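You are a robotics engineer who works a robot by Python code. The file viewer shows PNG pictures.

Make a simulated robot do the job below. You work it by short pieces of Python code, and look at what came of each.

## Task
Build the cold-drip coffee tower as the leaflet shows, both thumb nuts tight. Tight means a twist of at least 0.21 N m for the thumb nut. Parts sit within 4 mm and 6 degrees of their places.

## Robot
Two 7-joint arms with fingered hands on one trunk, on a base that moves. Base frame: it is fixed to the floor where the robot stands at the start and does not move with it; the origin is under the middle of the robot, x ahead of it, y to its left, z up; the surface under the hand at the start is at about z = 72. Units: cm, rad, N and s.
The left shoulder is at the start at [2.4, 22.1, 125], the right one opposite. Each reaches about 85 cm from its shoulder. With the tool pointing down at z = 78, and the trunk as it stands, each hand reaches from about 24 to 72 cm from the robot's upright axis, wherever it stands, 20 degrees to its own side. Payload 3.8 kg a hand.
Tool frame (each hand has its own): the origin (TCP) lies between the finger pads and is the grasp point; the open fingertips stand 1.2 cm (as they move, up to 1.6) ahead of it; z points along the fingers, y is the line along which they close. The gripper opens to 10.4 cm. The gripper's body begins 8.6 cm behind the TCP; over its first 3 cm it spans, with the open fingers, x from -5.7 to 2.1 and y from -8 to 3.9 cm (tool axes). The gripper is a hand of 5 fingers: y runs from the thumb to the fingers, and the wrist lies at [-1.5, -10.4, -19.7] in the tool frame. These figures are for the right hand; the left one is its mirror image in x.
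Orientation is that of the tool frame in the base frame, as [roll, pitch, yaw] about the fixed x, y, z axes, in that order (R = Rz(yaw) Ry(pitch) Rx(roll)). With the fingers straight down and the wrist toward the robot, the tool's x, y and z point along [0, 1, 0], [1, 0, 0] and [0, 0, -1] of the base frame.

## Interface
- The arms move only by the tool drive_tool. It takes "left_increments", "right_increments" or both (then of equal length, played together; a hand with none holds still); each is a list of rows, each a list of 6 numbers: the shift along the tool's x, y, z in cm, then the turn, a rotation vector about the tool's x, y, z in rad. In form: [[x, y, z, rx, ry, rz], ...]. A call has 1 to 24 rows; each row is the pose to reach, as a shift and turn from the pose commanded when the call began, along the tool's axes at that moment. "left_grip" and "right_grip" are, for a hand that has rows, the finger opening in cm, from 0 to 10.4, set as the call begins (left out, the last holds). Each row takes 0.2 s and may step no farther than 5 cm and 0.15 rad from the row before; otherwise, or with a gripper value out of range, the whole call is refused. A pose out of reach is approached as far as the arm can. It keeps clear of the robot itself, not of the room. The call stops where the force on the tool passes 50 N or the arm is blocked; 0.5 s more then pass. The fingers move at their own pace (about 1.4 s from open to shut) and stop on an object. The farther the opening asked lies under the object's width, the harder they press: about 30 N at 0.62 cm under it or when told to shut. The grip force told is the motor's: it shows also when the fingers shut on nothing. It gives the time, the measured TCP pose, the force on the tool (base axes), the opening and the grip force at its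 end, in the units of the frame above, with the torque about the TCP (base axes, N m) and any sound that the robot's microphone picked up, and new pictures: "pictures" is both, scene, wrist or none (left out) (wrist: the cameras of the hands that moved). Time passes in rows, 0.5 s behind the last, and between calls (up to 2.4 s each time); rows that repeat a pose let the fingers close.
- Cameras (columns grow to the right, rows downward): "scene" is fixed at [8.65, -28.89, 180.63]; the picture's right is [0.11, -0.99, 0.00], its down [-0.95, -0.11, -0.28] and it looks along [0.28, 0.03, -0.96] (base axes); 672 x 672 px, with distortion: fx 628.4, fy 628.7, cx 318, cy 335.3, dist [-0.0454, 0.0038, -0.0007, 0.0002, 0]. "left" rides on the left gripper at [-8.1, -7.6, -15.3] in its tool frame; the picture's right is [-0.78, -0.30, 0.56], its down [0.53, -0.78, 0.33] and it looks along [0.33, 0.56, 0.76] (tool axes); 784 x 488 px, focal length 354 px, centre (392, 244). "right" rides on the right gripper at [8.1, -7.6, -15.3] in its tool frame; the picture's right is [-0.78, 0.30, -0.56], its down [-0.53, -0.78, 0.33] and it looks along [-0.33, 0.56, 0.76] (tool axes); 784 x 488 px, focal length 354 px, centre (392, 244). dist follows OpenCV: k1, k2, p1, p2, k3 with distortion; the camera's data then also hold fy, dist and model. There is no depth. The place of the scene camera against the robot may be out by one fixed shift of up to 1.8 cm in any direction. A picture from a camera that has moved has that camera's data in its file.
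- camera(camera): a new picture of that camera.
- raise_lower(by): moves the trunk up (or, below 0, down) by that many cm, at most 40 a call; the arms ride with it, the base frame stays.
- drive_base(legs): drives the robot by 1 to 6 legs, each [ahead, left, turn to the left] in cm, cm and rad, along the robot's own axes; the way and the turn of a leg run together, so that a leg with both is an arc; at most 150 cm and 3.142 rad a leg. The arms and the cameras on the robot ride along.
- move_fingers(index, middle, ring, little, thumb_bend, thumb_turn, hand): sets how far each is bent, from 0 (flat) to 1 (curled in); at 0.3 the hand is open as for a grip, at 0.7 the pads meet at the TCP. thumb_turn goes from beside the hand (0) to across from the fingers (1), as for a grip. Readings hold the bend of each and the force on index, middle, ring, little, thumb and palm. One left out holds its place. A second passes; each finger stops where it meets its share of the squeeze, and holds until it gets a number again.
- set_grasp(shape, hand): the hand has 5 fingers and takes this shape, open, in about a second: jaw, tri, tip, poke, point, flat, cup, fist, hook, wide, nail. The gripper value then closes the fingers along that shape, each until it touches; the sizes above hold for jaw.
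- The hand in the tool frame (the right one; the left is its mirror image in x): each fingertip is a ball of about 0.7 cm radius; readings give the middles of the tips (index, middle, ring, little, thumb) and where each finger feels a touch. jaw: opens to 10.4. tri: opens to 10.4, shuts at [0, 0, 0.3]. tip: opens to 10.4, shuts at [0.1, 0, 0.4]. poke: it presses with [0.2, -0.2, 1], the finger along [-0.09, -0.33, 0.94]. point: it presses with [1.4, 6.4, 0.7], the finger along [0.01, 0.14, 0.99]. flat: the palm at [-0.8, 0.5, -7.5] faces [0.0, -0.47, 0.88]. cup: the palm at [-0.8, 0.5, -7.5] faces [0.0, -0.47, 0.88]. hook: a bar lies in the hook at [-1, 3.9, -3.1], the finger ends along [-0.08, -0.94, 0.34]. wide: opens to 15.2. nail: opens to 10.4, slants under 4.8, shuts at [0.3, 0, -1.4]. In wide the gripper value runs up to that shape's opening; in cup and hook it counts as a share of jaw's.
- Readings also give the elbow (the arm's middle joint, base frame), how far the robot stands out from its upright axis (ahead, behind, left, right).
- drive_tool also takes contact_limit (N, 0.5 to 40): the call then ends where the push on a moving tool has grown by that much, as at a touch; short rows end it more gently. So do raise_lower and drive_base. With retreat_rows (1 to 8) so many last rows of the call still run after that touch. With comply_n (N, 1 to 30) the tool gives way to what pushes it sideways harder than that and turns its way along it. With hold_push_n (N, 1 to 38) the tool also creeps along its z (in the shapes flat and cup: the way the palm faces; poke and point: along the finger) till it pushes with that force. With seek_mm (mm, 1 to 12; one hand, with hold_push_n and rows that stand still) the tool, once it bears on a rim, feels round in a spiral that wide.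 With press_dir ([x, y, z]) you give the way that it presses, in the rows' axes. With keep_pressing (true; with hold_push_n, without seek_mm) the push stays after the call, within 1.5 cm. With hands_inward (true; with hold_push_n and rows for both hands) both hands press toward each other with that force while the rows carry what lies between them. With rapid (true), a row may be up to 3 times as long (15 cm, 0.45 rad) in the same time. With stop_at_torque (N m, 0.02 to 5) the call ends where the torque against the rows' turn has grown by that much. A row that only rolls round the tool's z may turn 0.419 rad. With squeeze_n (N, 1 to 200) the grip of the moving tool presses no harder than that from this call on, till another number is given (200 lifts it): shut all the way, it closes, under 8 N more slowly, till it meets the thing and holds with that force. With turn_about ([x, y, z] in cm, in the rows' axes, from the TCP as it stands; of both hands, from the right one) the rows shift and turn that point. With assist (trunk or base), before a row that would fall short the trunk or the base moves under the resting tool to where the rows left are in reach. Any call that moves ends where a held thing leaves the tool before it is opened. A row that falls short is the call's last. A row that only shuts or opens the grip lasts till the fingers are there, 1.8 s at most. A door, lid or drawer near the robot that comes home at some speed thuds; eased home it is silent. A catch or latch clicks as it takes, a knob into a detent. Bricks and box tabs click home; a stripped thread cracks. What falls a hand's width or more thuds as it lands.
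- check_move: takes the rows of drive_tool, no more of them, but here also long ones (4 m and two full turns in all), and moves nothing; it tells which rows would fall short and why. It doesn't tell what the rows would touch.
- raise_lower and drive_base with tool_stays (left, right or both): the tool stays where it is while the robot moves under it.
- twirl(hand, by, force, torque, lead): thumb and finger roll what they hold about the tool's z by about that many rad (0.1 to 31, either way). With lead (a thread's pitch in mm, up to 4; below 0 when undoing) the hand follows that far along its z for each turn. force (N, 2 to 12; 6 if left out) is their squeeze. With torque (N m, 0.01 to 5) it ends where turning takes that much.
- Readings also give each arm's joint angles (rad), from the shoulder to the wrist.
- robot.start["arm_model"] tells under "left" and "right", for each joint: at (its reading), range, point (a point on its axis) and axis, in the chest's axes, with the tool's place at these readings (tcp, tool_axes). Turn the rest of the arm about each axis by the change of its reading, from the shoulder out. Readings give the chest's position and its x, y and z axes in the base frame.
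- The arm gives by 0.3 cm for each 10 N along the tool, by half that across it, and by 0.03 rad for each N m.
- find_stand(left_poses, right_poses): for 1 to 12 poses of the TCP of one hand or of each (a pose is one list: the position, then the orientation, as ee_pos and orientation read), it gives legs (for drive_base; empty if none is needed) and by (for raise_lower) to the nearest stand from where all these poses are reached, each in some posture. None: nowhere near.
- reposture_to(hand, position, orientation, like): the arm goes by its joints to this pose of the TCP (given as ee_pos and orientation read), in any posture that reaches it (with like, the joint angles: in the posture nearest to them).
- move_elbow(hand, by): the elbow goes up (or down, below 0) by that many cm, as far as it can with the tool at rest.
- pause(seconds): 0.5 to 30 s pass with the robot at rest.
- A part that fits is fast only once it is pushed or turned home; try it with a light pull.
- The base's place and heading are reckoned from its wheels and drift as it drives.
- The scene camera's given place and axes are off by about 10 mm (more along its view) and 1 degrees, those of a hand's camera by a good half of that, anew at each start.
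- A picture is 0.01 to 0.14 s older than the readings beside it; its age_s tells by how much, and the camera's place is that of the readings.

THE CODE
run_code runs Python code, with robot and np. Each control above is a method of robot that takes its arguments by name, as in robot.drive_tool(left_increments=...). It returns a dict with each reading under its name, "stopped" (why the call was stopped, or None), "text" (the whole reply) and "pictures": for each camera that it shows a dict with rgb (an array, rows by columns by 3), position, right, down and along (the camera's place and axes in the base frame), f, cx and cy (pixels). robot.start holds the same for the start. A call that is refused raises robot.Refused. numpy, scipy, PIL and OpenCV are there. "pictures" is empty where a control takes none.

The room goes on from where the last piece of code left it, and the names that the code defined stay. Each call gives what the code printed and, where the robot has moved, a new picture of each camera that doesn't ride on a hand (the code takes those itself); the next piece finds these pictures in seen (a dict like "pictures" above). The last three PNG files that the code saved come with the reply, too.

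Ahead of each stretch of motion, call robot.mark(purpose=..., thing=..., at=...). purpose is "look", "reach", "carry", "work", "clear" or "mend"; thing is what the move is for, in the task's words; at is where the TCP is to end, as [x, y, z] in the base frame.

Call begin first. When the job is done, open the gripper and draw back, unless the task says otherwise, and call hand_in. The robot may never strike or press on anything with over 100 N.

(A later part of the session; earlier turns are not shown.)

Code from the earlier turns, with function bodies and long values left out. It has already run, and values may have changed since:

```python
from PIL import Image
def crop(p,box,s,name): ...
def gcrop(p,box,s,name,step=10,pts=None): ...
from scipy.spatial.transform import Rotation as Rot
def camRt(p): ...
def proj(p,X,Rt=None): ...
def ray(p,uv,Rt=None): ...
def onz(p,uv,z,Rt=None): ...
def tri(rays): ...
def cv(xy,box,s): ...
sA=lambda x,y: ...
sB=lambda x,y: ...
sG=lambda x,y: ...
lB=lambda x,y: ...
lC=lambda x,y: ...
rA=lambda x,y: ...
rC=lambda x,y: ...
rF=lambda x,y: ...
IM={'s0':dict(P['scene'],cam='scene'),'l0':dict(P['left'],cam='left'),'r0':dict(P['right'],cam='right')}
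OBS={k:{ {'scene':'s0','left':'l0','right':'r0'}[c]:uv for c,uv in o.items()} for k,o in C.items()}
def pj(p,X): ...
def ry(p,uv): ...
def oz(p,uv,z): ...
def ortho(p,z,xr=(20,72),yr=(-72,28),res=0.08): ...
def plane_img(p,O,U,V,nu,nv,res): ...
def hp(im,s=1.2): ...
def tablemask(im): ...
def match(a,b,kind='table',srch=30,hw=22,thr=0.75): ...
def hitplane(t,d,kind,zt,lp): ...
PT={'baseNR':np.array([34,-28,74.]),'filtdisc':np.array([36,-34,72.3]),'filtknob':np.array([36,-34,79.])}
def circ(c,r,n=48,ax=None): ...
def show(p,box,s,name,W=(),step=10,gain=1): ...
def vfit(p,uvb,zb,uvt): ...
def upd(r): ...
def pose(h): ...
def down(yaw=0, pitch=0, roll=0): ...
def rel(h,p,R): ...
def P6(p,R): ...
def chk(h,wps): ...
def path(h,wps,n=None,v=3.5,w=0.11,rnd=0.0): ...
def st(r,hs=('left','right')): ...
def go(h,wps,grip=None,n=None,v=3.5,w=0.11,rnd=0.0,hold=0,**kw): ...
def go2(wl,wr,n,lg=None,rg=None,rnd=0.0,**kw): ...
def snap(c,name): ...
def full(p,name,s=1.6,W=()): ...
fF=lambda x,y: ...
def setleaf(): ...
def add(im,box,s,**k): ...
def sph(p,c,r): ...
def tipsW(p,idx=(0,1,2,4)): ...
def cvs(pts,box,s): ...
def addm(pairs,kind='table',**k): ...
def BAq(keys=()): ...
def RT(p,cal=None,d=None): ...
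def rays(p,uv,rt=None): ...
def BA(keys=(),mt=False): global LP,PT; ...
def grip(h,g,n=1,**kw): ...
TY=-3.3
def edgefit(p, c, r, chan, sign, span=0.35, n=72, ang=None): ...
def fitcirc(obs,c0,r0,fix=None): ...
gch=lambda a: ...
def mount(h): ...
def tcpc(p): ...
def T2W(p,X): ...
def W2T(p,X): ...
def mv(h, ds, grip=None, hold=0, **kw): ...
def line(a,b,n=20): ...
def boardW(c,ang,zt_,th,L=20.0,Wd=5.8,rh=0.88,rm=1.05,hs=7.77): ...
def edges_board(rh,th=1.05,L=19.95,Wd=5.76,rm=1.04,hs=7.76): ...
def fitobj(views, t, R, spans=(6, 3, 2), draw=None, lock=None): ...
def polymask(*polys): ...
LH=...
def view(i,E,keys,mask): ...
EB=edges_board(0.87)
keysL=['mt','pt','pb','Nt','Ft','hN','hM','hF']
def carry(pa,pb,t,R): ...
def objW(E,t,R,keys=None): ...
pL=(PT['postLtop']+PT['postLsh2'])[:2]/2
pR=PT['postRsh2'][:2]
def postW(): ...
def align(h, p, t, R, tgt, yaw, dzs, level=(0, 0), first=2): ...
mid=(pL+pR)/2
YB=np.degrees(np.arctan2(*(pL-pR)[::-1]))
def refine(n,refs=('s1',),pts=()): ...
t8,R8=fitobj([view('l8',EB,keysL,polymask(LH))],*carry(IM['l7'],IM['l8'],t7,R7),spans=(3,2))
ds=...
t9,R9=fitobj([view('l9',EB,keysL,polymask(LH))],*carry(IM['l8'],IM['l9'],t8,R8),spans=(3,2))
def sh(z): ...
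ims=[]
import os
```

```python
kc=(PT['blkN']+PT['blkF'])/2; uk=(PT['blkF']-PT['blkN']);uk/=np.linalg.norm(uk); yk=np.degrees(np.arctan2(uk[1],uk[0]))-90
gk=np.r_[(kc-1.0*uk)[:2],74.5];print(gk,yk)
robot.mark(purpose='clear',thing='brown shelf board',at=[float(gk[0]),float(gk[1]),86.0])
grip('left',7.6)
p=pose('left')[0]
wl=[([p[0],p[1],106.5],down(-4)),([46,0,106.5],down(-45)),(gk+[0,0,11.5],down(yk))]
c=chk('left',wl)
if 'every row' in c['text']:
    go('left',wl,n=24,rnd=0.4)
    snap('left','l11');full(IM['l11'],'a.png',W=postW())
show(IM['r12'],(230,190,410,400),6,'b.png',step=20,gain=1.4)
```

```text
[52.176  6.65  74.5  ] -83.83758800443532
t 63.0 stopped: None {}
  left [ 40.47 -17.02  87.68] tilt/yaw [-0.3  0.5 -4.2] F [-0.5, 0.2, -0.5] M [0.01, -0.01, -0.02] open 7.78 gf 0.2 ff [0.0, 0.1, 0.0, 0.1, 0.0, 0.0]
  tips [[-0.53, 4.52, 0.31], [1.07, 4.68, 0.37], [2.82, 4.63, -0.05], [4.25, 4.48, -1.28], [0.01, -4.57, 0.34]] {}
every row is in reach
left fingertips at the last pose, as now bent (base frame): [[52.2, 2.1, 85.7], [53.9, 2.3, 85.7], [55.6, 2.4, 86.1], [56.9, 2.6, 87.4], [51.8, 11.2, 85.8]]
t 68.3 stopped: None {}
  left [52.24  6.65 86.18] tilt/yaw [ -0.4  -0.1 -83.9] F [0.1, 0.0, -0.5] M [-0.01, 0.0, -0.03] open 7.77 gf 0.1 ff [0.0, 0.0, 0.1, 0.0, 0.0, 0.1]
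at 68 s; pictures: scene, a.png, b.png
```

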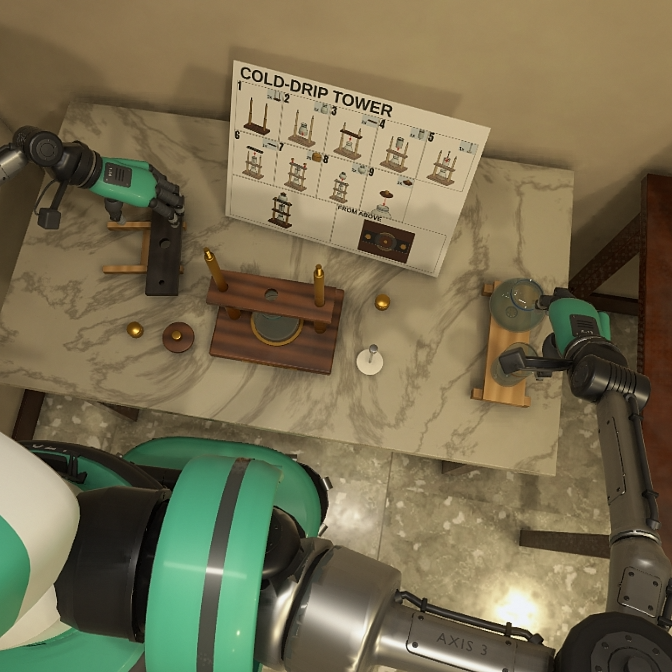

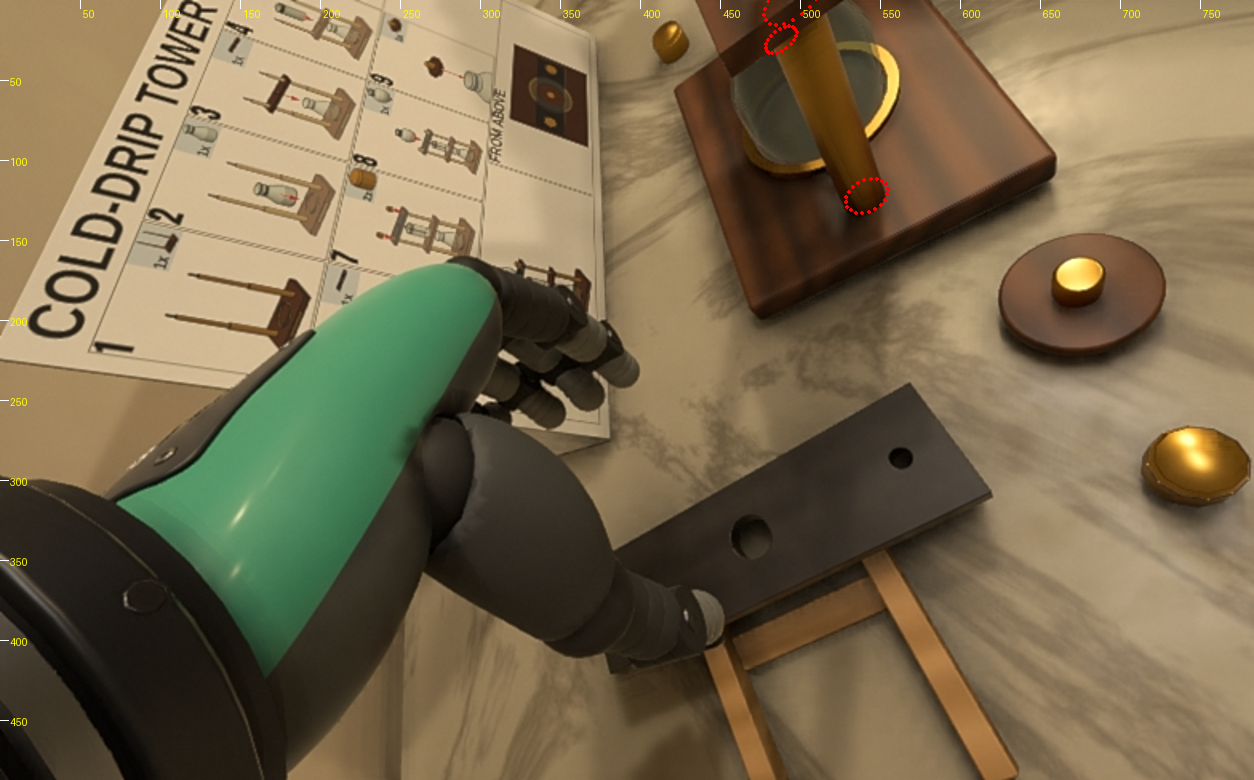

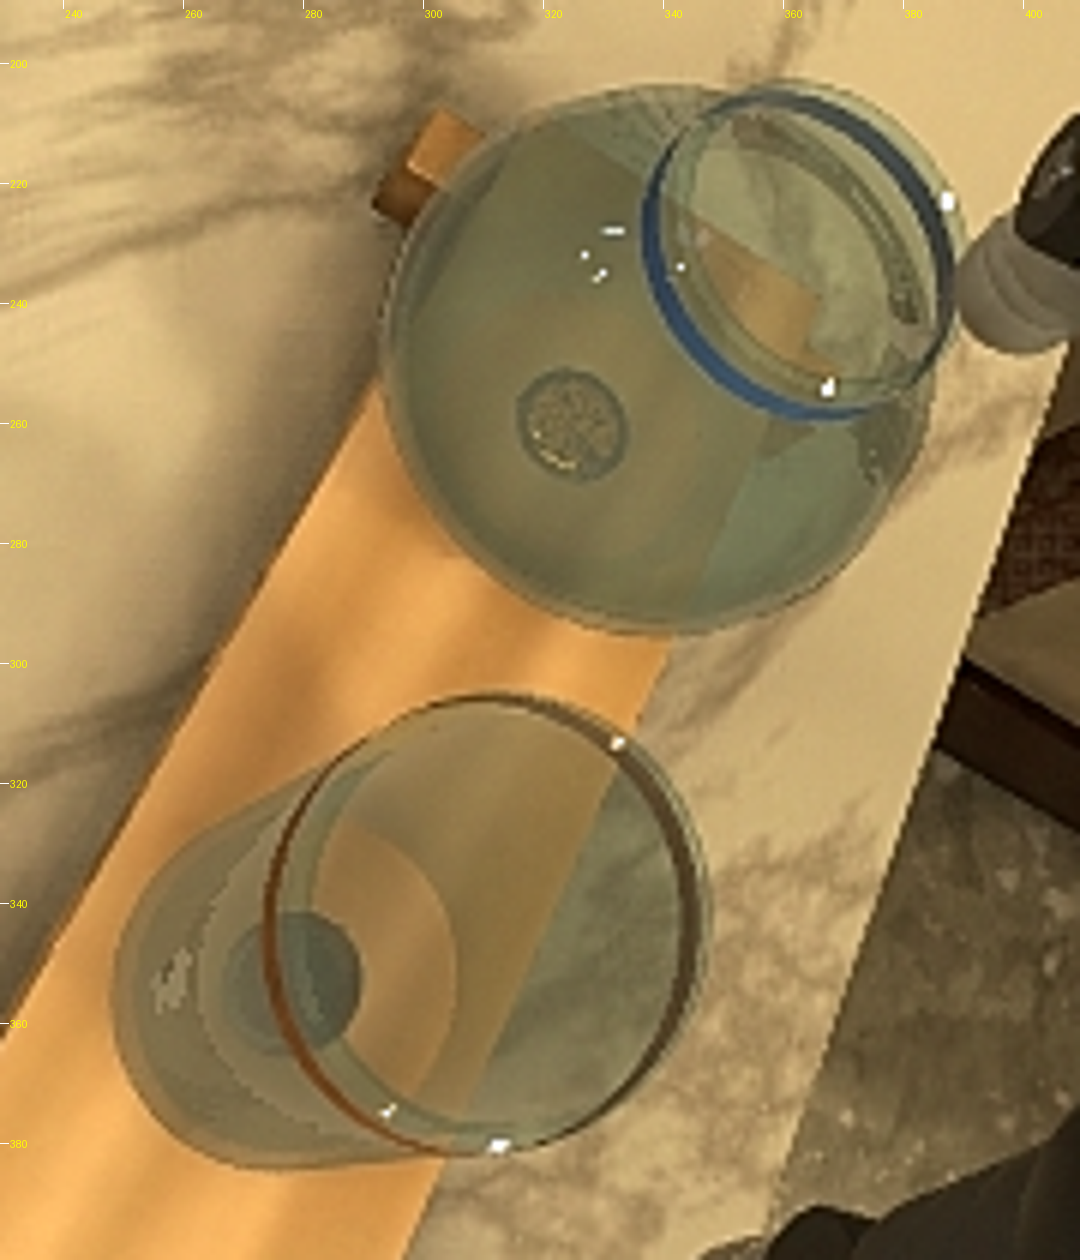

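```python
IM['s6']=dict(seen['scene'],cam='scene')
bx=(230,190)
cb=[('r12',cvs([(268,920),(285,1030),(345,1110),(440,1153),(590,1122),(668,1030),(689,920),(650,790),(570,720),(480,697),(380,728),(300,810)],bx,6)),
    ('s0',cvs([(222,735),(245,820),(300,875),(370,892),(470,850),(508,770),(480,680),(420,632),(350,621),(280,642),(235,690)],(475,265),8))]
cy_=fitcirc(cb,[35,-56.5,84],2.9);print('cyl band',cy_)
cf=[('r12',cvs([(111,985),(125,905),(160,1110),(122,1055),(215,1155),(285,1169)],bx,6)),('s0',cvs([(122,840),(135,905),(180,955),(250,975),(310,962),(135,785)],(475,265),8))]
print('cyl foot',fitcirc(cf,[35,-56.5,75],2.9),fitcirc(cf,[35,-56.5,75],2.9,{0:cy_[0][0],1:cy_[0][1]}))
print('hole',tri([ry(IM['r12'],cv((293,982),bx,6)),ry(IM['s0'],cv((251,849),(475,265),8))]))
gbo=[('r12',cvs([(649,230),(675,320),(740,390),(820,414),(900,392),(947,290),(915,180),(850,118),(775,97),(690,125)],bx,6)),
     ('s0',cvs([(287,240),(310,310),(370,355),(430,362),(500,335),(541,255),(520,180),(460,128),(390,118),(310,160)],(475,265),8)),
     ('r1',cvs([(213,1220),(240,1140),(310,1060),(400,1026),(490,1060),(530,1150),(515,1250)],(160,230),5))]
gl_=fitcirc(gbo,[46.4,-57.6,83],2.6);print('globe band',gl_)
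print('spout',tri([ry(IM[i],uv) for i,uv in OBS['gspout'].items()]+[ry(IM['r12'],cv((572,426),bx,6))]))
print('rack',tri([ry(IM['r1'],cv((251,821),(160,230),5)),ry(IM['r0'],cv((237,168),(390,240),6)),ry(IM['s0'],cv((160,124),(475,265),8))]))
```

```text
cyl band (array([ 35.314, -56.672,  83.616,   2.835]), 0.2204269404876355)
cyl foot (array([ 35.524, -56.797,  74.889,   2.843]), 0.3372151504758919) (array([ 35.314, -56.672,  75.187,   2.712]), 0.38554422052429405)
hole (array([ 35.162, -56.478,  76.132]), [0.01, 0.01])
globe band (array([ 46.274, -57.317,  84.168,   2.648]), 0.31326439675025974)
spout (array([ 46.316, -57.383,  75.194]), [0.01, 0.02, 0.02, 0.03])
rack (array([ 51.968, -54.251,  75.224]), [0.01, 0.02, 0.03])
at 68 s; pictures: none, as the robot has not moved
```

```python
cyl=np.array([35.26,-56.62,82.7])
robot.mark(purpose='reach',thing='glass cylinder',at=[float(v) for v in cyl])
go('right',[(cyl+[0,0,3.6],down(TY))],grip=7.6,v=2.2)
snap('right','r13');refine('r13',('r12','s1'));print(tcpc(IM['r13'])[0])
cyW=[circ([*cyl[:2],z],2.83) for z in (75.2,83.7)]
show(IM['r13'],(240,220,460,430),5.5,'a.png',cyW,step=20,gain=1.4)
```

```text
t 69.9 stopped: None {}
  right [ 35.26 -56.79  86.32] tilt/yaw [ 0.1 -0.  -3.3] F [0.5, 0.4, 0.2] M [0.03, 0.01, 0.0] open 7.81 gf 0.0 ff [0.0, 0.0, 0.0, 0.0, 0.1, 0.0]
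refine r13 [45, 31] [ 0.01 -0.05  0.01] [-0.9  0.5 -0.7] med 0.17
[ 35.285 -56.73   86.307]
at 70 s; pictures: scene, a.png
```

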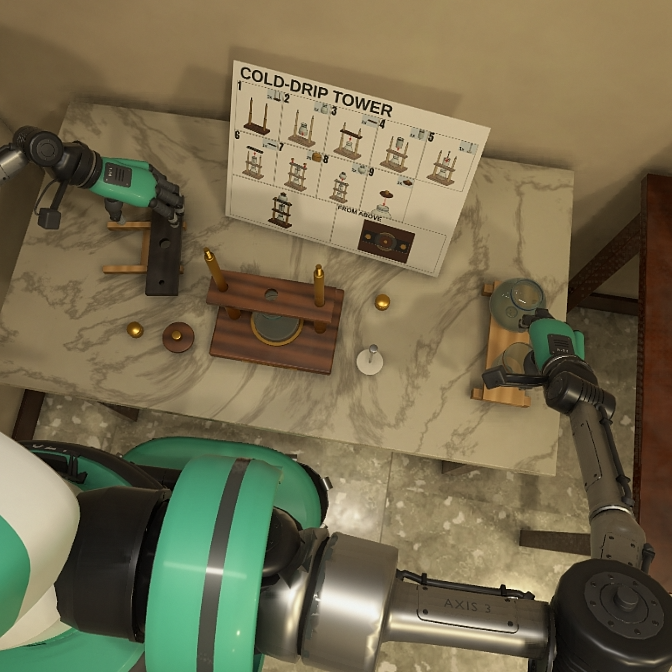

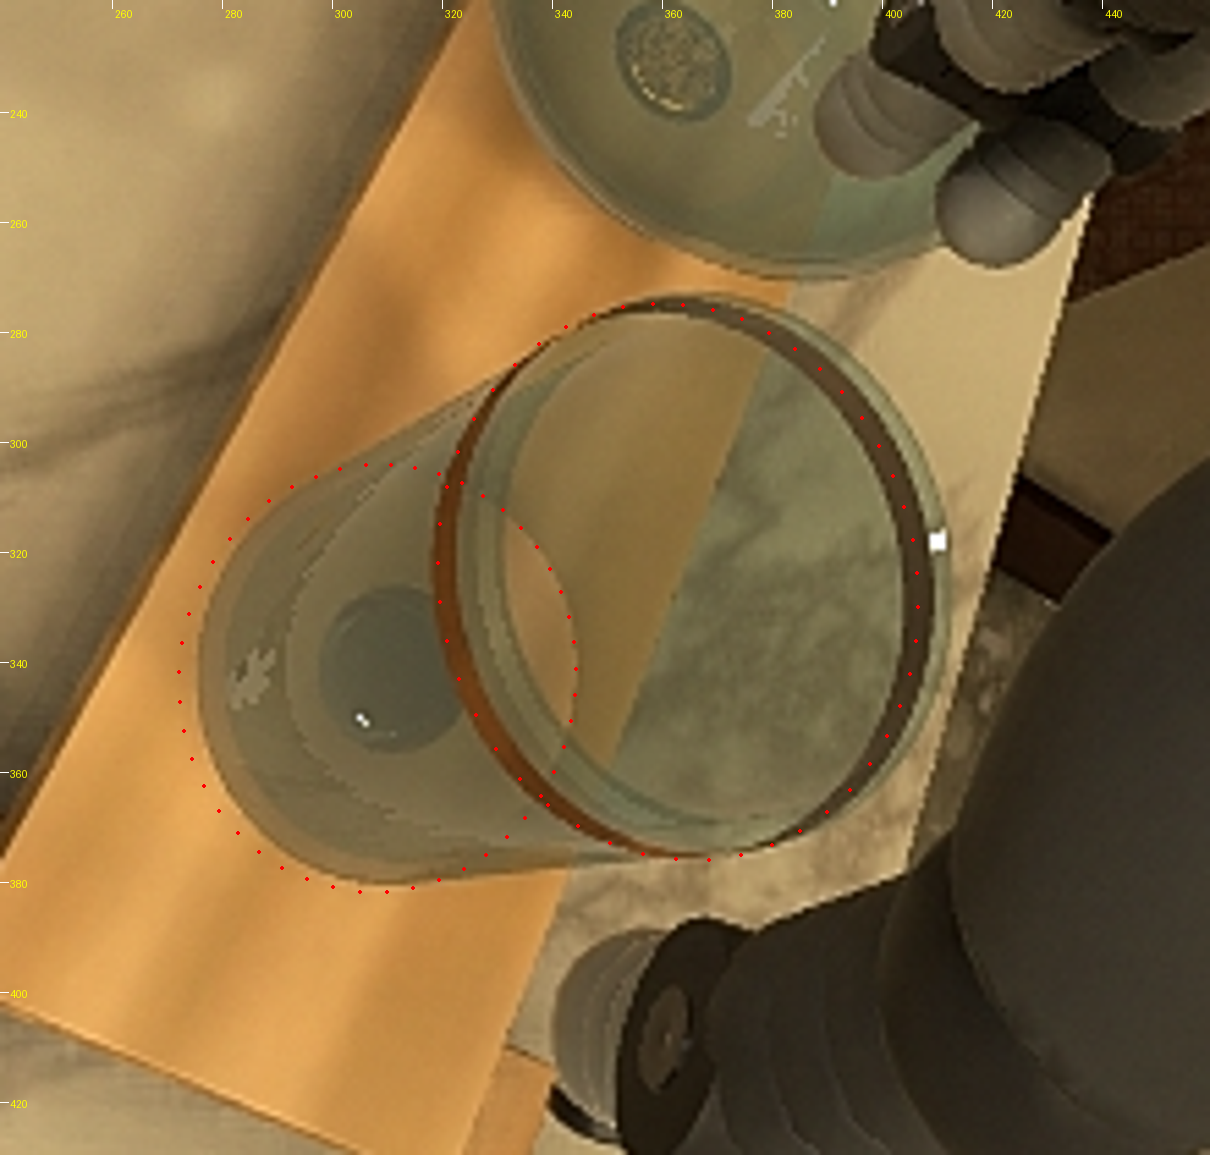

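```python
r=mv('right',[[0,0.12,-z] for z in [0.7,1.6,2.5,3.2,3.6]],contact_limit=5)
if not r['stopped']:
    grip('right',0,n=3,squeeze_n=15)
    snap('right','r14');refine('r14',('r13','s1'));print(tcpc(IM['r14'])[0])
    show(IM['r14'],(260,220,480,430),5.5,'a.png',[circ([*cyl[:2],75.7],2.78),circ([*cyl[:2],83.7],2.83)],step=20,gain=1.4)
```

```text
t 71.9 stopped: None {}
  right [ 35.4  -56.51  82.72] tilt/yaw [ 0.1 -0.1 -3.3] F [-1.1, 0.1, -0.4] M [-0.03, -0.03, 0.01] open 7.81 gf 0.0 ff [0.1, 0.1, 0.0, 0.0, 0.1, 0.0]
   [] 
t 74.6 stopped: None {}
  right [ 35.25 -56.44  82.64] tilt/yaw [ 0.1 -0.1 -3.3] F [-0.4, 0.8, -0.6] M [0.01, -0.01, 0.0] open 4.65 gf 14.7 ff [7.7, 6.9, 0.1, 0.0, 14.4, 0.0]
  tips [[0.87, 2.76, 0.39], [-0.72, 2.92, 0.41], [-2.47, -0.63, -6.41], [-3.58, -0.73, -6.94], [0.02, -3.51, 0.35]] {'right_touch': [[0.73, 2.3, 0.41], [-0.67, 2.47, 0.45], None, None, [-0.11, -3.02, 0.39]]}
refine r14 [36, 29] [0.01 0.08 0.01] [-0.6  3.1 -1. ] med 0.19
[ 35.384 -56.474  82.743]
at 75 s; pictures: scene, a.png
```

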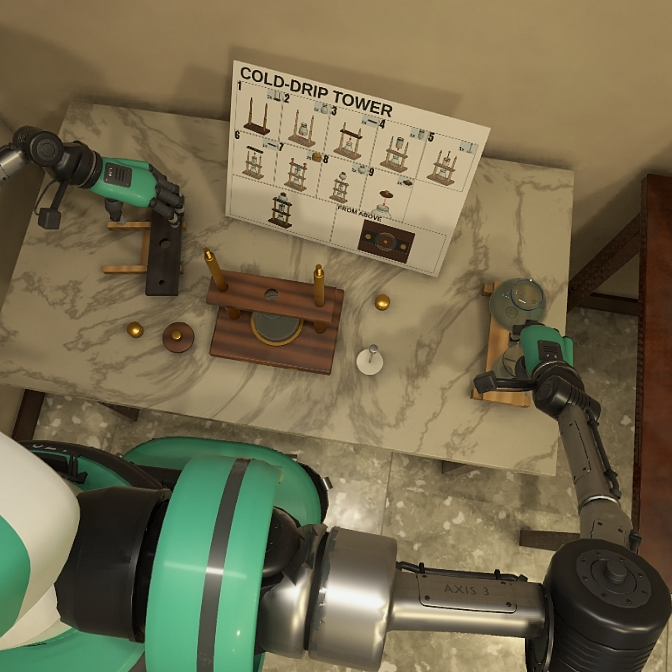

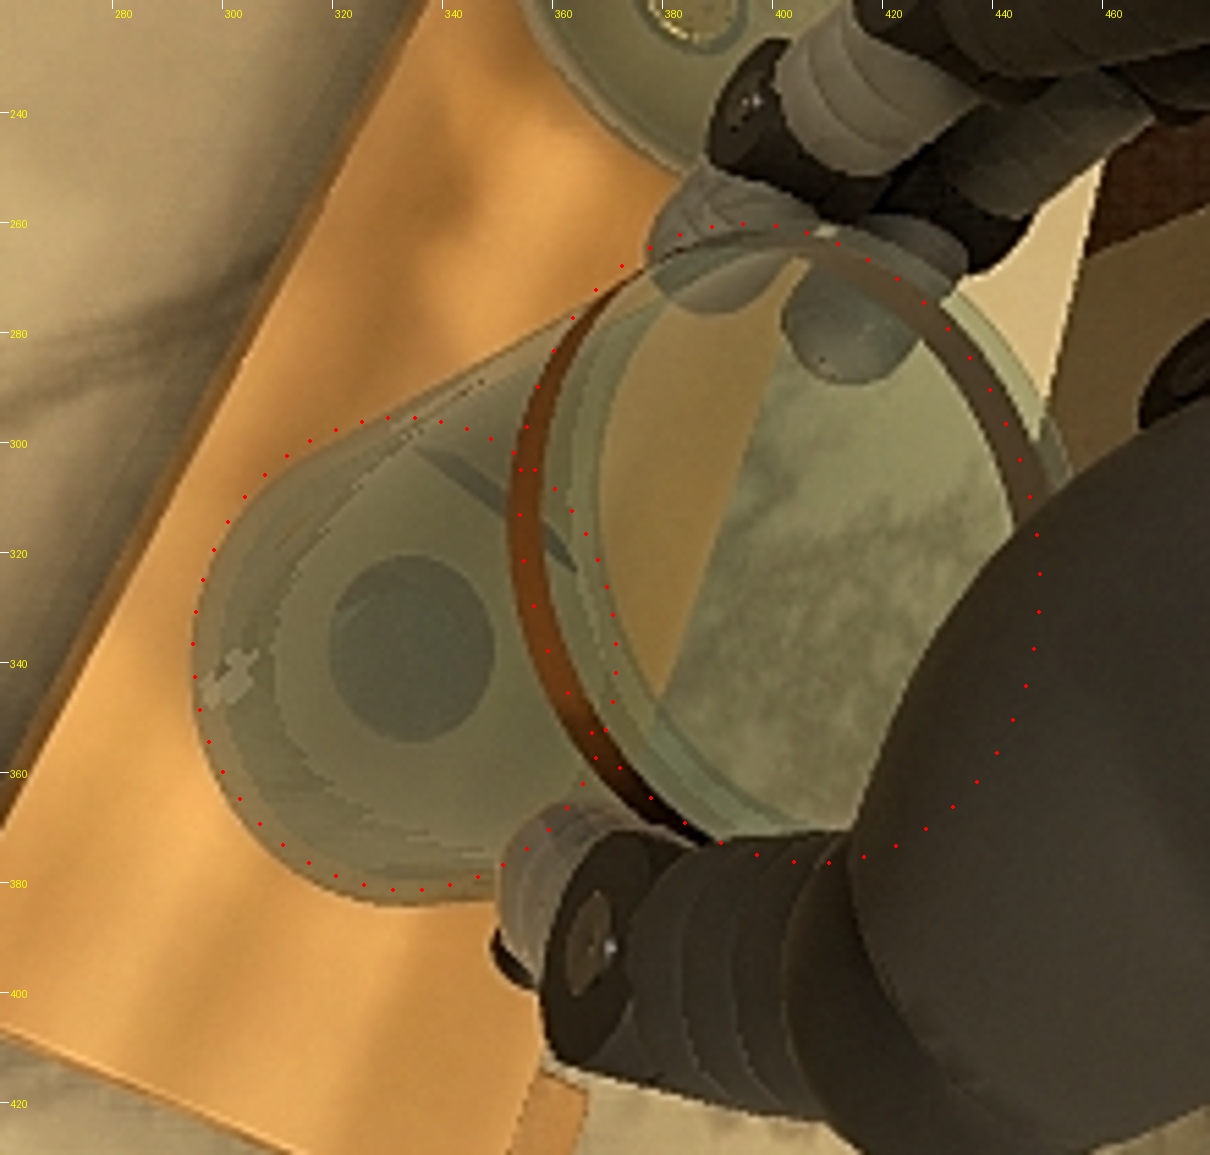

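```python
robot.mark(purpose='carry',thing='glass cylinder',at=[40.6,-16.0,95.6])
r=mv('right',[[0,0,z] for z in [0.4,1.0,1.9,3.0,4.4]],contact_limit=8)
snap('right','r15');snap('scene','s7')
show(IM['r15'],(260,220,480,430),5.5,'a.png',step=20,gain=1.4)
chk('right',[([36,-50,104],down(TY)),([39,-32,115],down(TY)),([40.7,-16,115],down(TY)),([40.7,-16,102],down(TY))])
```

```text
t 76.8 stopped: None {}
  right [ 35.4  -56.67  87.15] tilt/yaw [ 0.1 -0.1 -3.3] F [-0.1, 0.2, -0.8] M [0.0, 0.03, -0.01] open 4.55 gf 15.4 ff [7.8, 6.4, 0.0, 0.0, 13.8, 0.0]
   [] 
every row is in reach
right fingertips at the last pose, as now bent (base frame): [[43.4, -15.0, 101.5], [43.4, -16.7, 101.5], [40.0, -18.2, 108.4], [39.9, -19.4, 108.9], [37.1, -15.5, 101.6]]
at 77 s; pictures: scene, a.png
```

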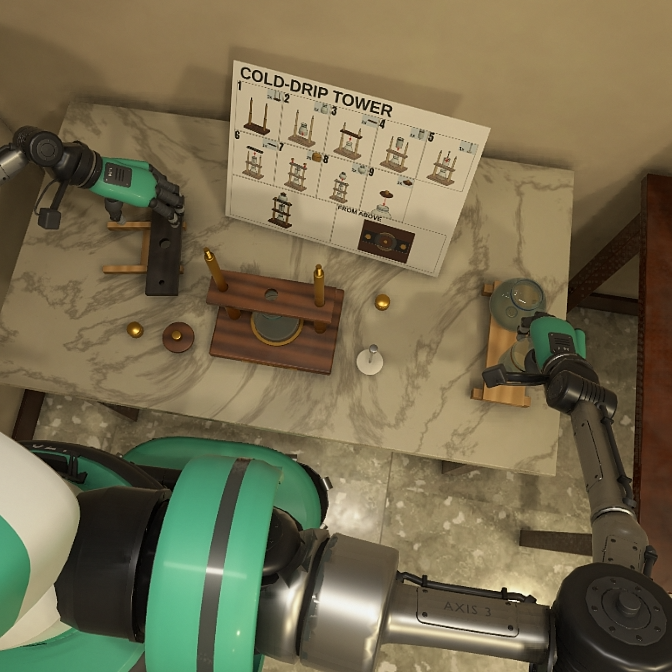

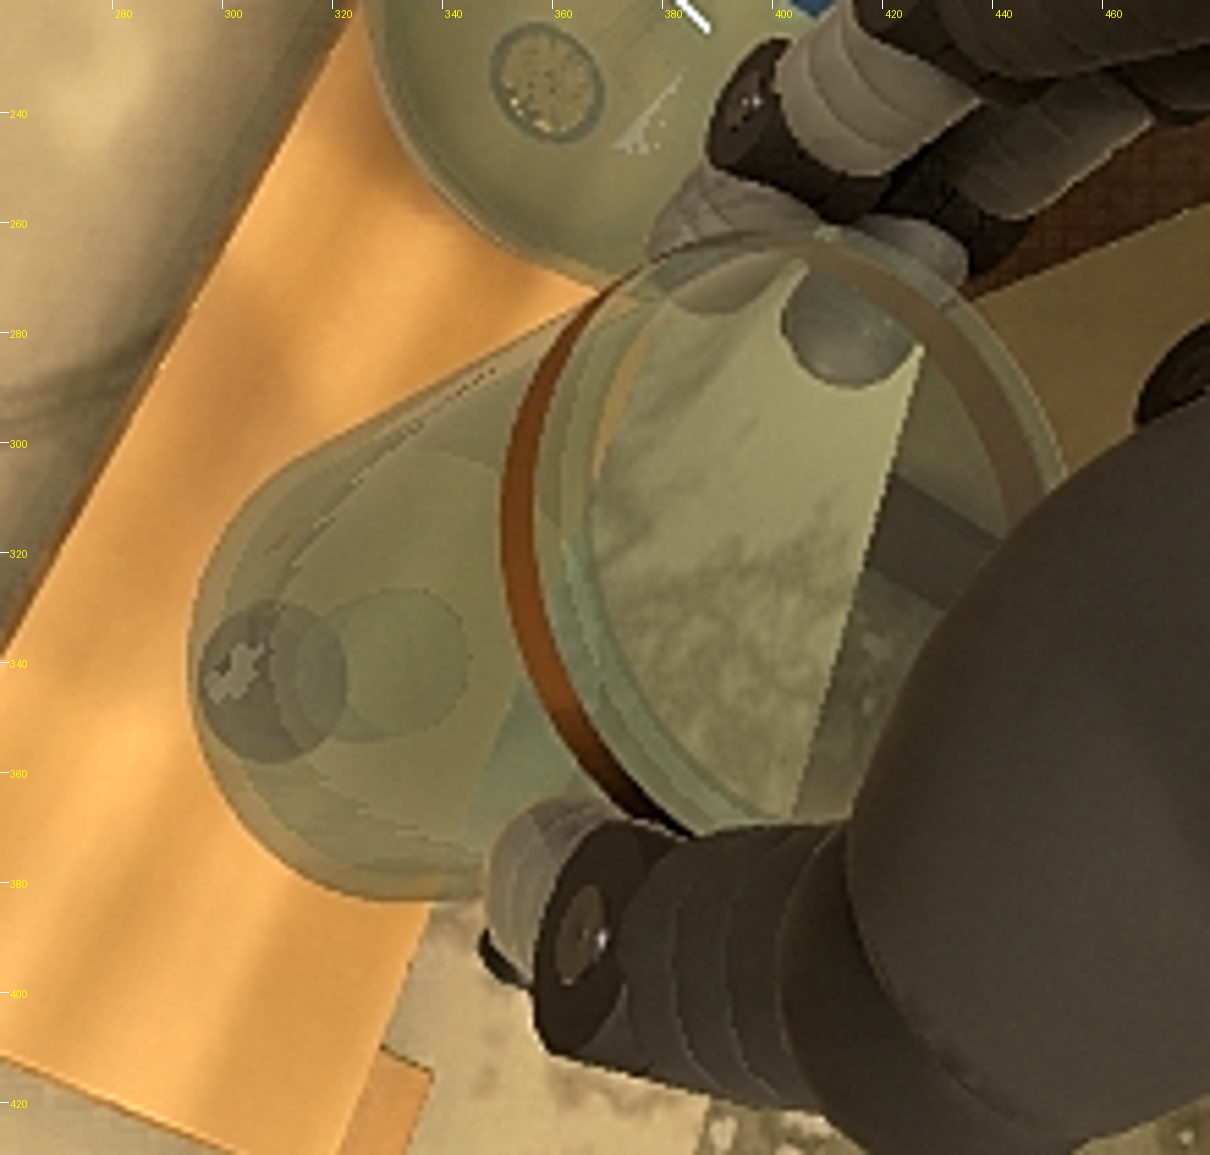

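```python
r=go('right',[([36,-51,103],down(TY)),([39,-33,115],down(TY)),([40.75,-16,115],down(TY)),([40.75,-16,99.2],down(TY))],n=24,rnd=0.55)
snap('right','r16');refine('r16',('s1','r8'));print(tcpc(IM['r16'])[0])
show(IM['r16'],(260,260,420,410),7.5,'a.png',[circ([*mid,88.05],1.04,24)],step=20,gain=1.8)
full(IM['r16'],'b.png',W=postW())
```

```text
t 82.2 stopped: None {}
  right [ 40.58 -15.82  99.07] tilt/yaw [-0.1  0.1 -3.4] F [0.2, -0.6, -0.4] M [0.01, 0.01, 0.04] open 4.46 gf 14.6 ff [7.5, 6.5, 0.0, 0.0, 13.6, 0.0]
refine r16 [20, 43, 36, 59] [ 0.06 -0.02 -0.08] [-0.7  0.1 -2.2] med 0.07
[ 40.672 -15.841  99.013]
at 82 s; pictures: scene, a.png, b.png
```

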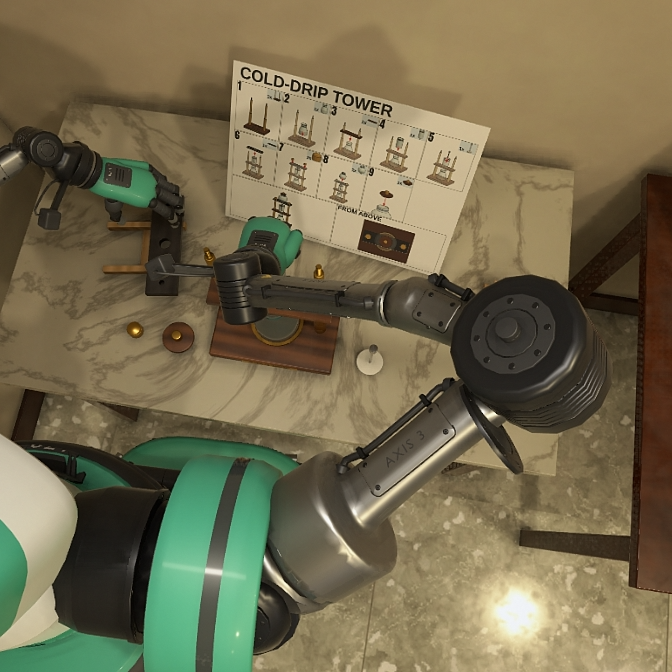

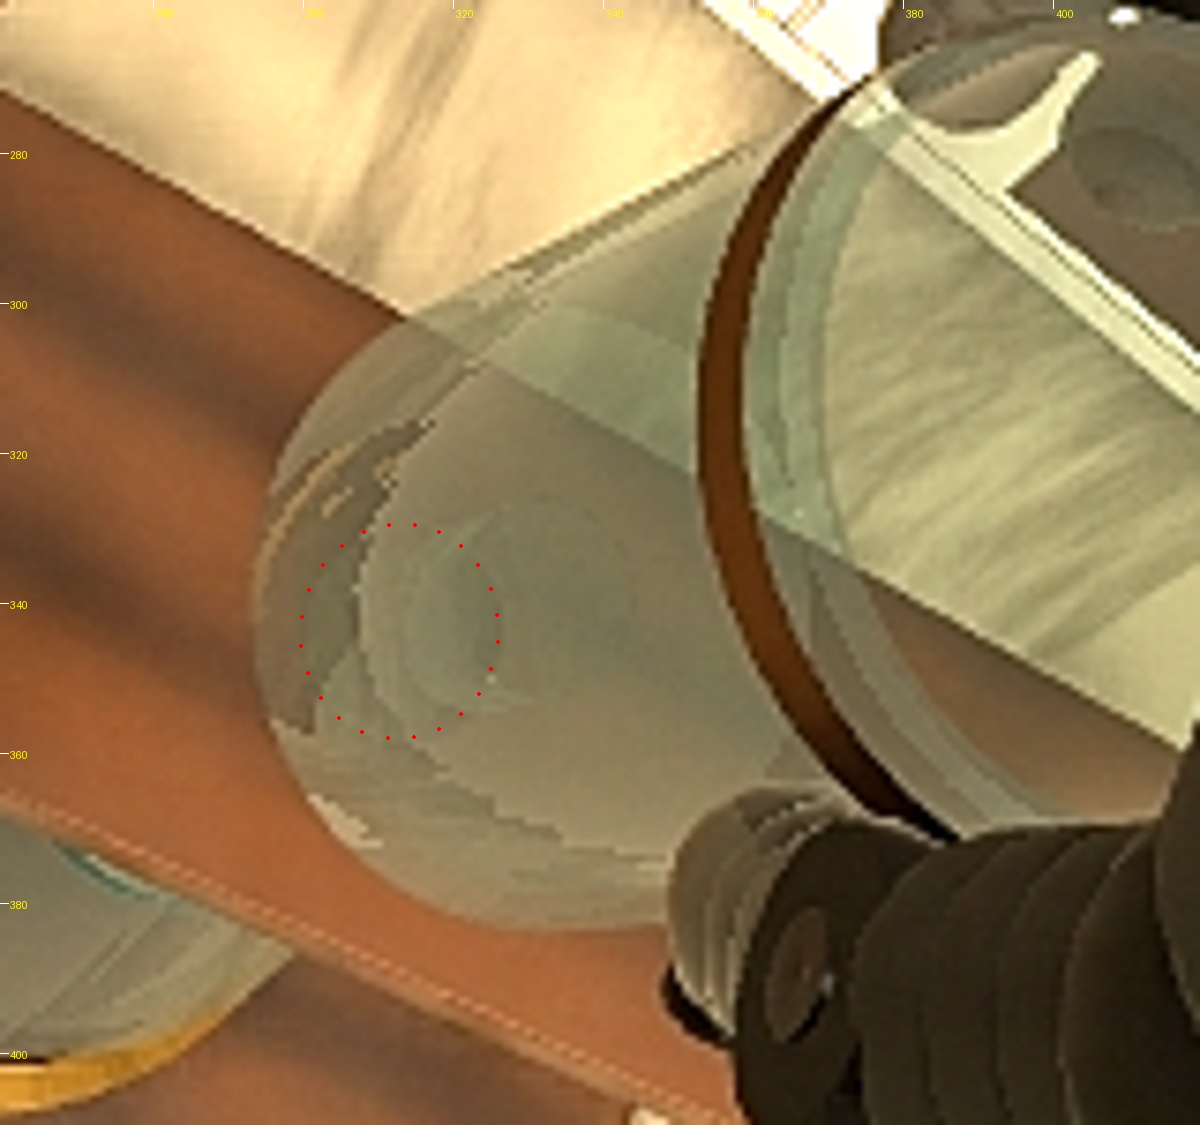

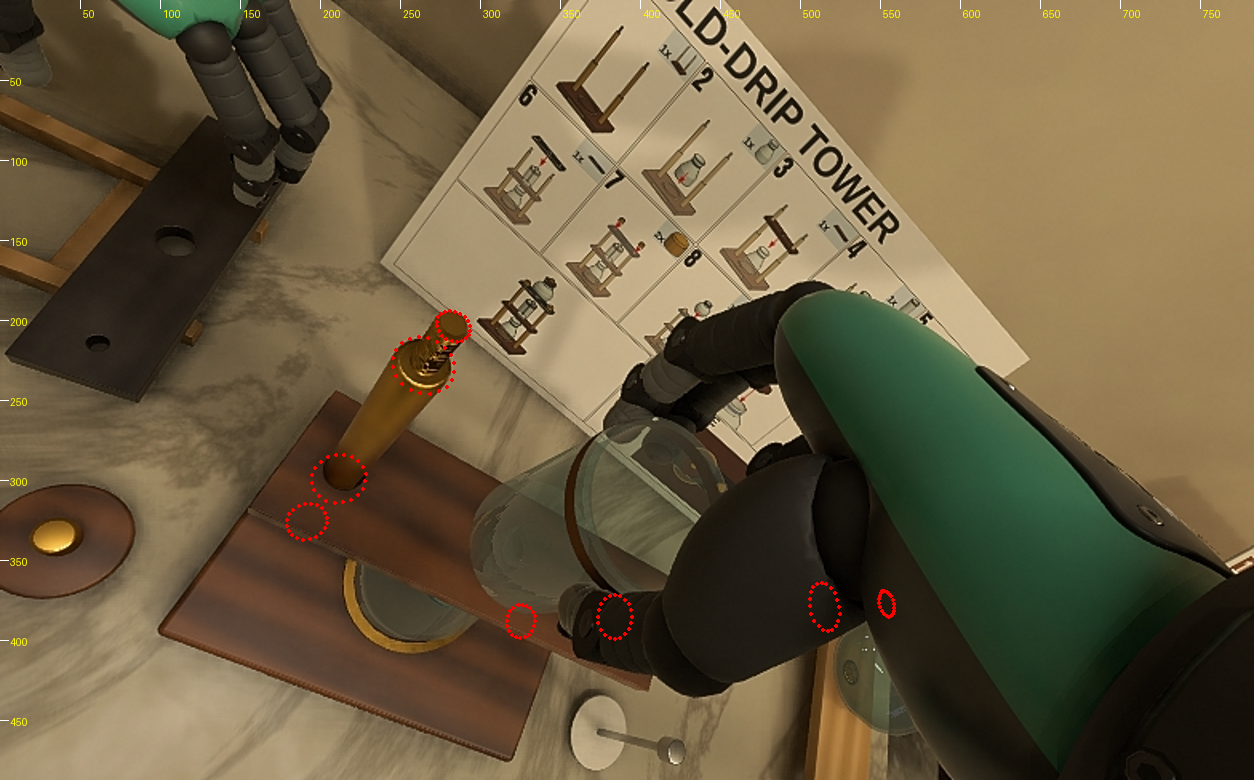

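```python
def stretch(p,box,lo=1,hi=99,ch=None):
    a=p['rgb'].astype(float);sub=a[box[1]:box[3],box[0]:box[2]].reshape(-1,3);l,h=np.percentile(sub,lo,0),np.percentile(sub,hi,0)
    q=dict(p);q['rgb']=np.clip((a-l)/(h-l)*255,0,255).astype(np.uint8);return q
box=(295,315,355,365)
ims=[]
for n in ['r15','r16']:
    show(stretch(IM[n],box),box,13,'a.png',step=10);ims.append(np.array(Image.open('a.png')))
Image.fromarray(np.hstack(ims)).save('a.png')
bx=(260,220)
band15=cvs([(516,570),(527,660),(560,740),(640,812),(530,440),(570,340),(660,265),(800,240),(920,300),(1000,420)],bx,5.5)
z15=tcpc(IM['r15'])[0][2]
b=fitcirc([('r15',band15)],[35.2,-56.6,z15+1],2.83,{3:2.83});print(b,W2T(IM['r15'],b[0][:3]))
foot15=cvs([(188,655),(200,570),(245,495),(205,760),(260,840),(330,888),(390,901)],bx,5.5)
f=fitcirc([('r15',foot15)],[35.2,-56.6,z15-7],2.78,{2:z15-7.05});print(f,W2T(IM['r15'],f[0][:3]))
tb,Rb=fitobj([view('r16',EB,['pt','mt','pb','Ft'],polymask([(290,335),(300,300),(360,272),(380,250),(420,195),(520,165),(784,300),(784,488),(430,440),(345,400),(345,385),(305,375)]))],np.r_[mid,88.05],Rot.from_euler('z',YB,degrees=True),spans=(3,2),lock=[0,0,10,100,100,0])
```

```text
(array([ 34.658, -56.481,  88.654,   2.83 ]), 1.233539506676442) [ 0.008 -0.593 -1.488]
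(array([ 35.064, -56.637,  80.119,   2.815]), 0.10224017572224615) [-0.136 -0.217  7.049]
n [176] med px 0.14 t [ 40.482 -15.971  88.079] rpy [-0.14 -0.09 86.64]
at 82 s; pictures: a.png
```

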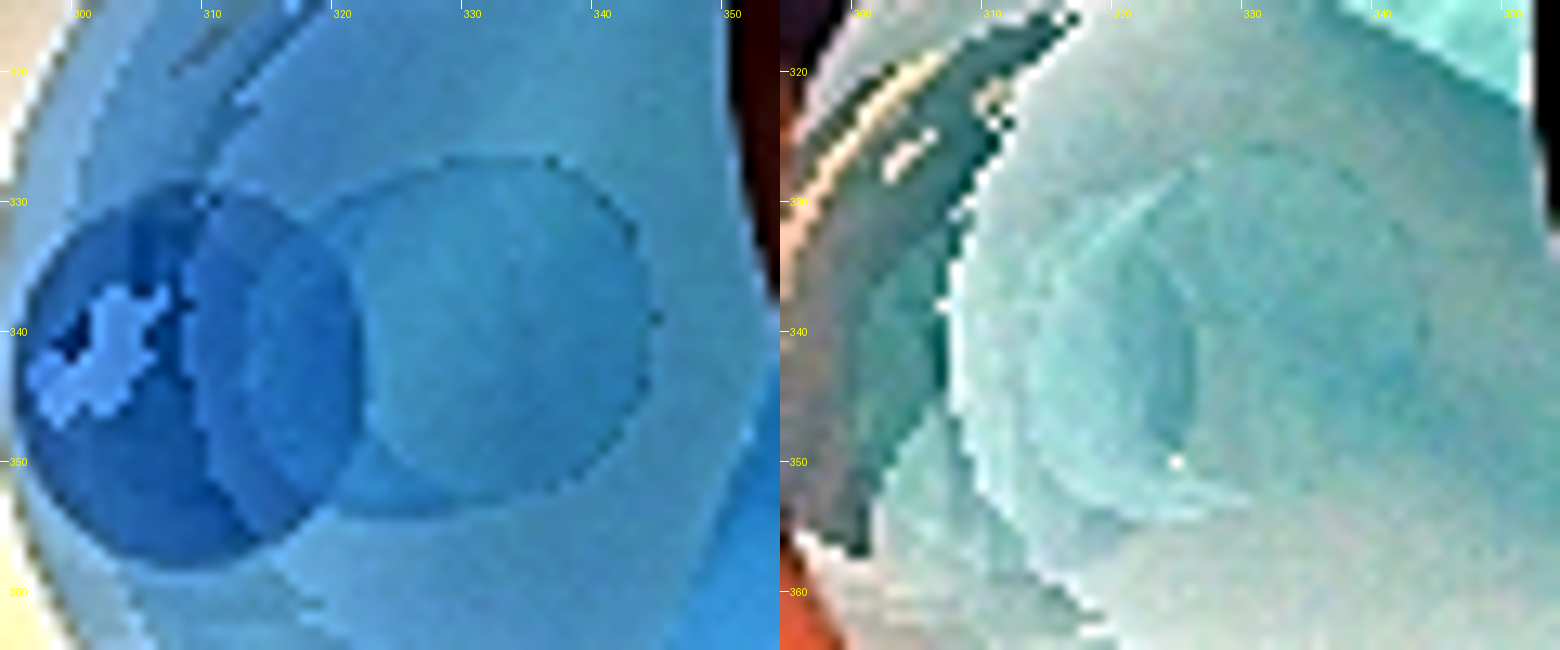

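```python
z16=tcpc(IM['r16'])[0][2]
d16=np.array([-0.3,-0.35])
for uv,dz in [((333.3,340.3),7.5),((325.2,342.4),9.0)]:
    X=oz(IM['r16'],np.array(uv)+d16,z16-dz);print(X,W2T(IM['r16'],X))
tip=X;print('hole',tb[:2],oz(IM['r16'],(313.1,343.3),88.08))
print('rack hole',oz(IM['r14'],(334.9,337.8),75.2),oz(IM['r15'],(309.1,343.6),75.2),'spout top r14', oz(IM['r14'],(334.0,340.8),75.2))
```

```text
[ 40.402 -16.017  91.513] [-0.184 -0.24   7.501]
[ 40.46  -16.062  90.013] [-0.225 -0.176  9.001]
hole [ 40.482 -15.971] [ 40.542 -15.909  88.08 ]
rack hole [ 35.334 -56.751  75.2  ] [ 35.33  -56.609  75.2  ] spout top r14 [ 35.125 -56.763  75.2  ]
at 82 s; pictures: none, as the robot has not moved
```

```python
r=mv('right',[[0.08,0.10,-z] for z in [0.5,1.1,1.6,1.85,2.1,2.4,2.8,3.1,3.3,3.5,3.7,3.9]],contact_limit=3)
snap('right','r17');print(tcpc(IM['r17'])[0])
show(IM['r17'],(260,220,480,430),5.5,'a.png',[circ([*mid,88.08],1.04,24),circ([*mid,88.58],2.78),circ([*mid,96.58],2.83)],step=20,gain=1.6)
```

```text
t 85.3 stopped: stopped in row 12 (right hand): the force on the tool changed by as much as was asked; the commanded pose now lies on the row's line, as far along as the tool got {}
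  right [ 40.72 -15.64  95.52] tilt/yaw [-0.1  0.1 -3.4] F [-0.2, 1.0, 0.2] M [0.0, -0.01, 0.01] open 4.52 gf 14.5 ff [7.9, 7.1, 0.0, 0.1, 14.1, 0.0]
   ["stopped in row 12 (right hand): the force on the tool changed by as much as was asked; the commanded pose now lies on the row's line, as far along as the tool got"] 
[ 40.75  -15.595  95.534]
at 85 s; pictures: scene, a.png
```

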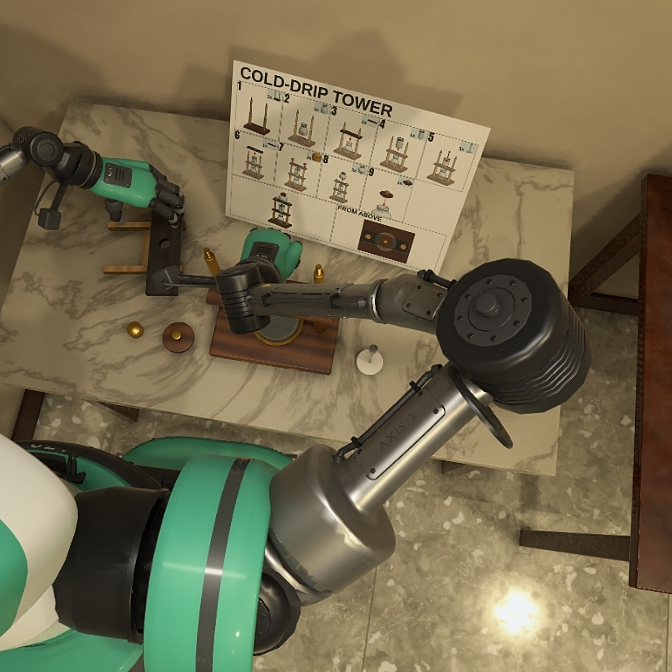

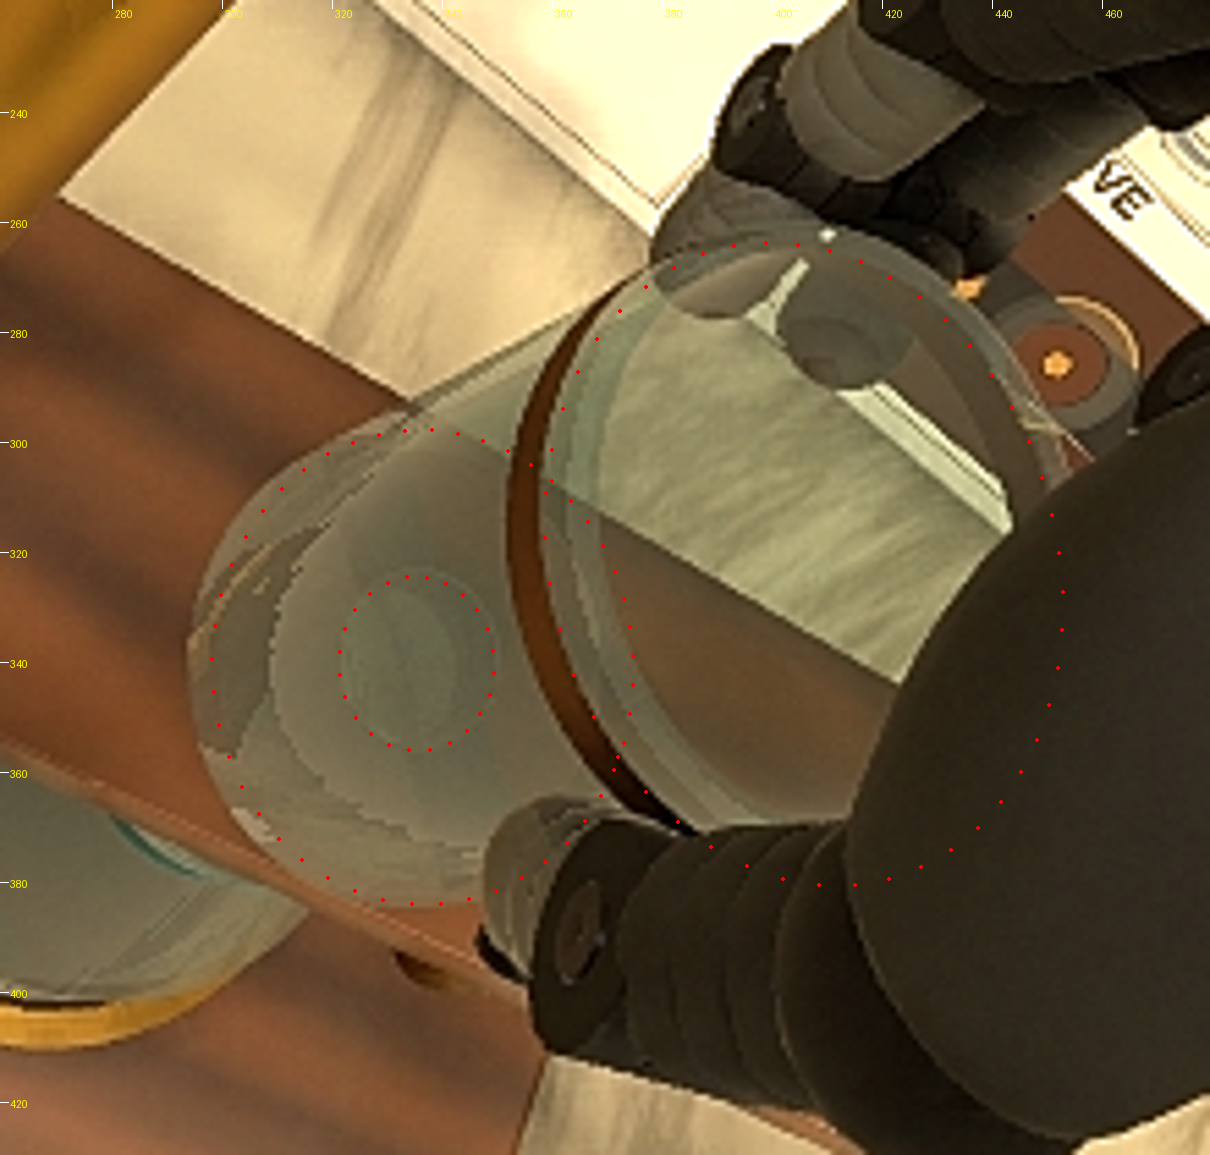

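```python
robot.mark(purpose='clear',thing='glass cylinder',at=[38.0,-30.0,106.5])
grip('right',7.8)
snap('right','r18')
p=pose('right')[0]
fk=PT['filtknob'].copy();print(fk,PT['filtdisc'])
go('right',[([p[0],p[1],106.5],down(TY)),([37.5,-29,106.5],down(TY))],v=3.0,rnd=0.5)
snap('right','r19')
robot.mark(purpose='reach',thing='filter',at=[float(fk[0]),float(fk[1]),81.6])
go('right',[([35.6,-33.2,100],down(TY)),([fk[0],fk[1],85],down(TY))],grip=4.0,v=3.0,rnd=0.6)
snap('right','r20');refine('r20',('s1','r0'));refine('r19',('s1','r8'));print(tcpc(IM['r20'])[0])
fW=[circ([*fk[:2],fk[2]],0.8,16),circ([*fk[:2],fk[2]-1.0],0.8,16),circ([*fk[:2],72.3],2.4)]
show(IM['r20'],(250,230,450,420),6,'a.png',fW,step=20,gain=1.2)
full(IM['r19'],'b.png',W=[circ([*mid,88.58],2.78),circ([*mid,96.58],2.83)])
show(IM['r18'],(260,220,480,430),5.5,'c.png',[circ([*mid,88.08],1.04,24),circ([*mid,88.58],2.78),circ([*mid,96.58],2.83)],step=20,gain=1.6)
```

```text
t 87.0 stopped: None {}
  right [ 40.71 -15.66  95.49] tilt/yaw [-0.1  0.1 -3.4] F [-0.3, 0.2, -0.5] M [-0.02, -0.05, 0.03] open 8.01 gf 0.1 ff [0.1, 0.1, 0.0, 0.1, 0.0, 0.1]
  tips [[0.94, 4.56, 0.37], [-0.79, 4.6, 0.39], [-2.45, -0.61, -5.75], [-3.74, -0.78, -6.29], [0.0, -4.71, 0.29]] {}
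[ 35.211 -33.137  81.835] [ 35.193 -33.138  72.513]
t 89.7 stopped: None {}
  right [ 37.52 -28.94 106.51] tilt/yaw [-0.2 -0.2 -3.1] F [0.0, -0.8, -0.6] M [-0.03, 0.02, 0.0] open 8.01 gf 0.1 ff [0.1, 0.0, 0.1, 0.0, 0.1, 0.0]
t 92.2 stopped: None {}
  right [ 35.17 -33.22  84.81] tilt/yaw [ 0.2 -0.  -3.2] F [0.3, 0.1, -0.5] M [-0.02, 0.0, -0.01] open 4.1 gf 0.0 ff [0.1, 0.0, 0.0, 0.1, 0.0, 0.1]
refine r20 [26, 44, 26, 48] [-0.02  0.08 -0.01] [ 0.2  1.2 -0.3] med 0.12
refine r19 [72, 41, 21, 56] [ 0.04 -0.03 -0.06] [-0.3 -0.1 -0.6] med 0.08
[ 35.269 -33.221  84.8  ]
at 92 s; pictures: scene, a.png, b.png, c.png
```

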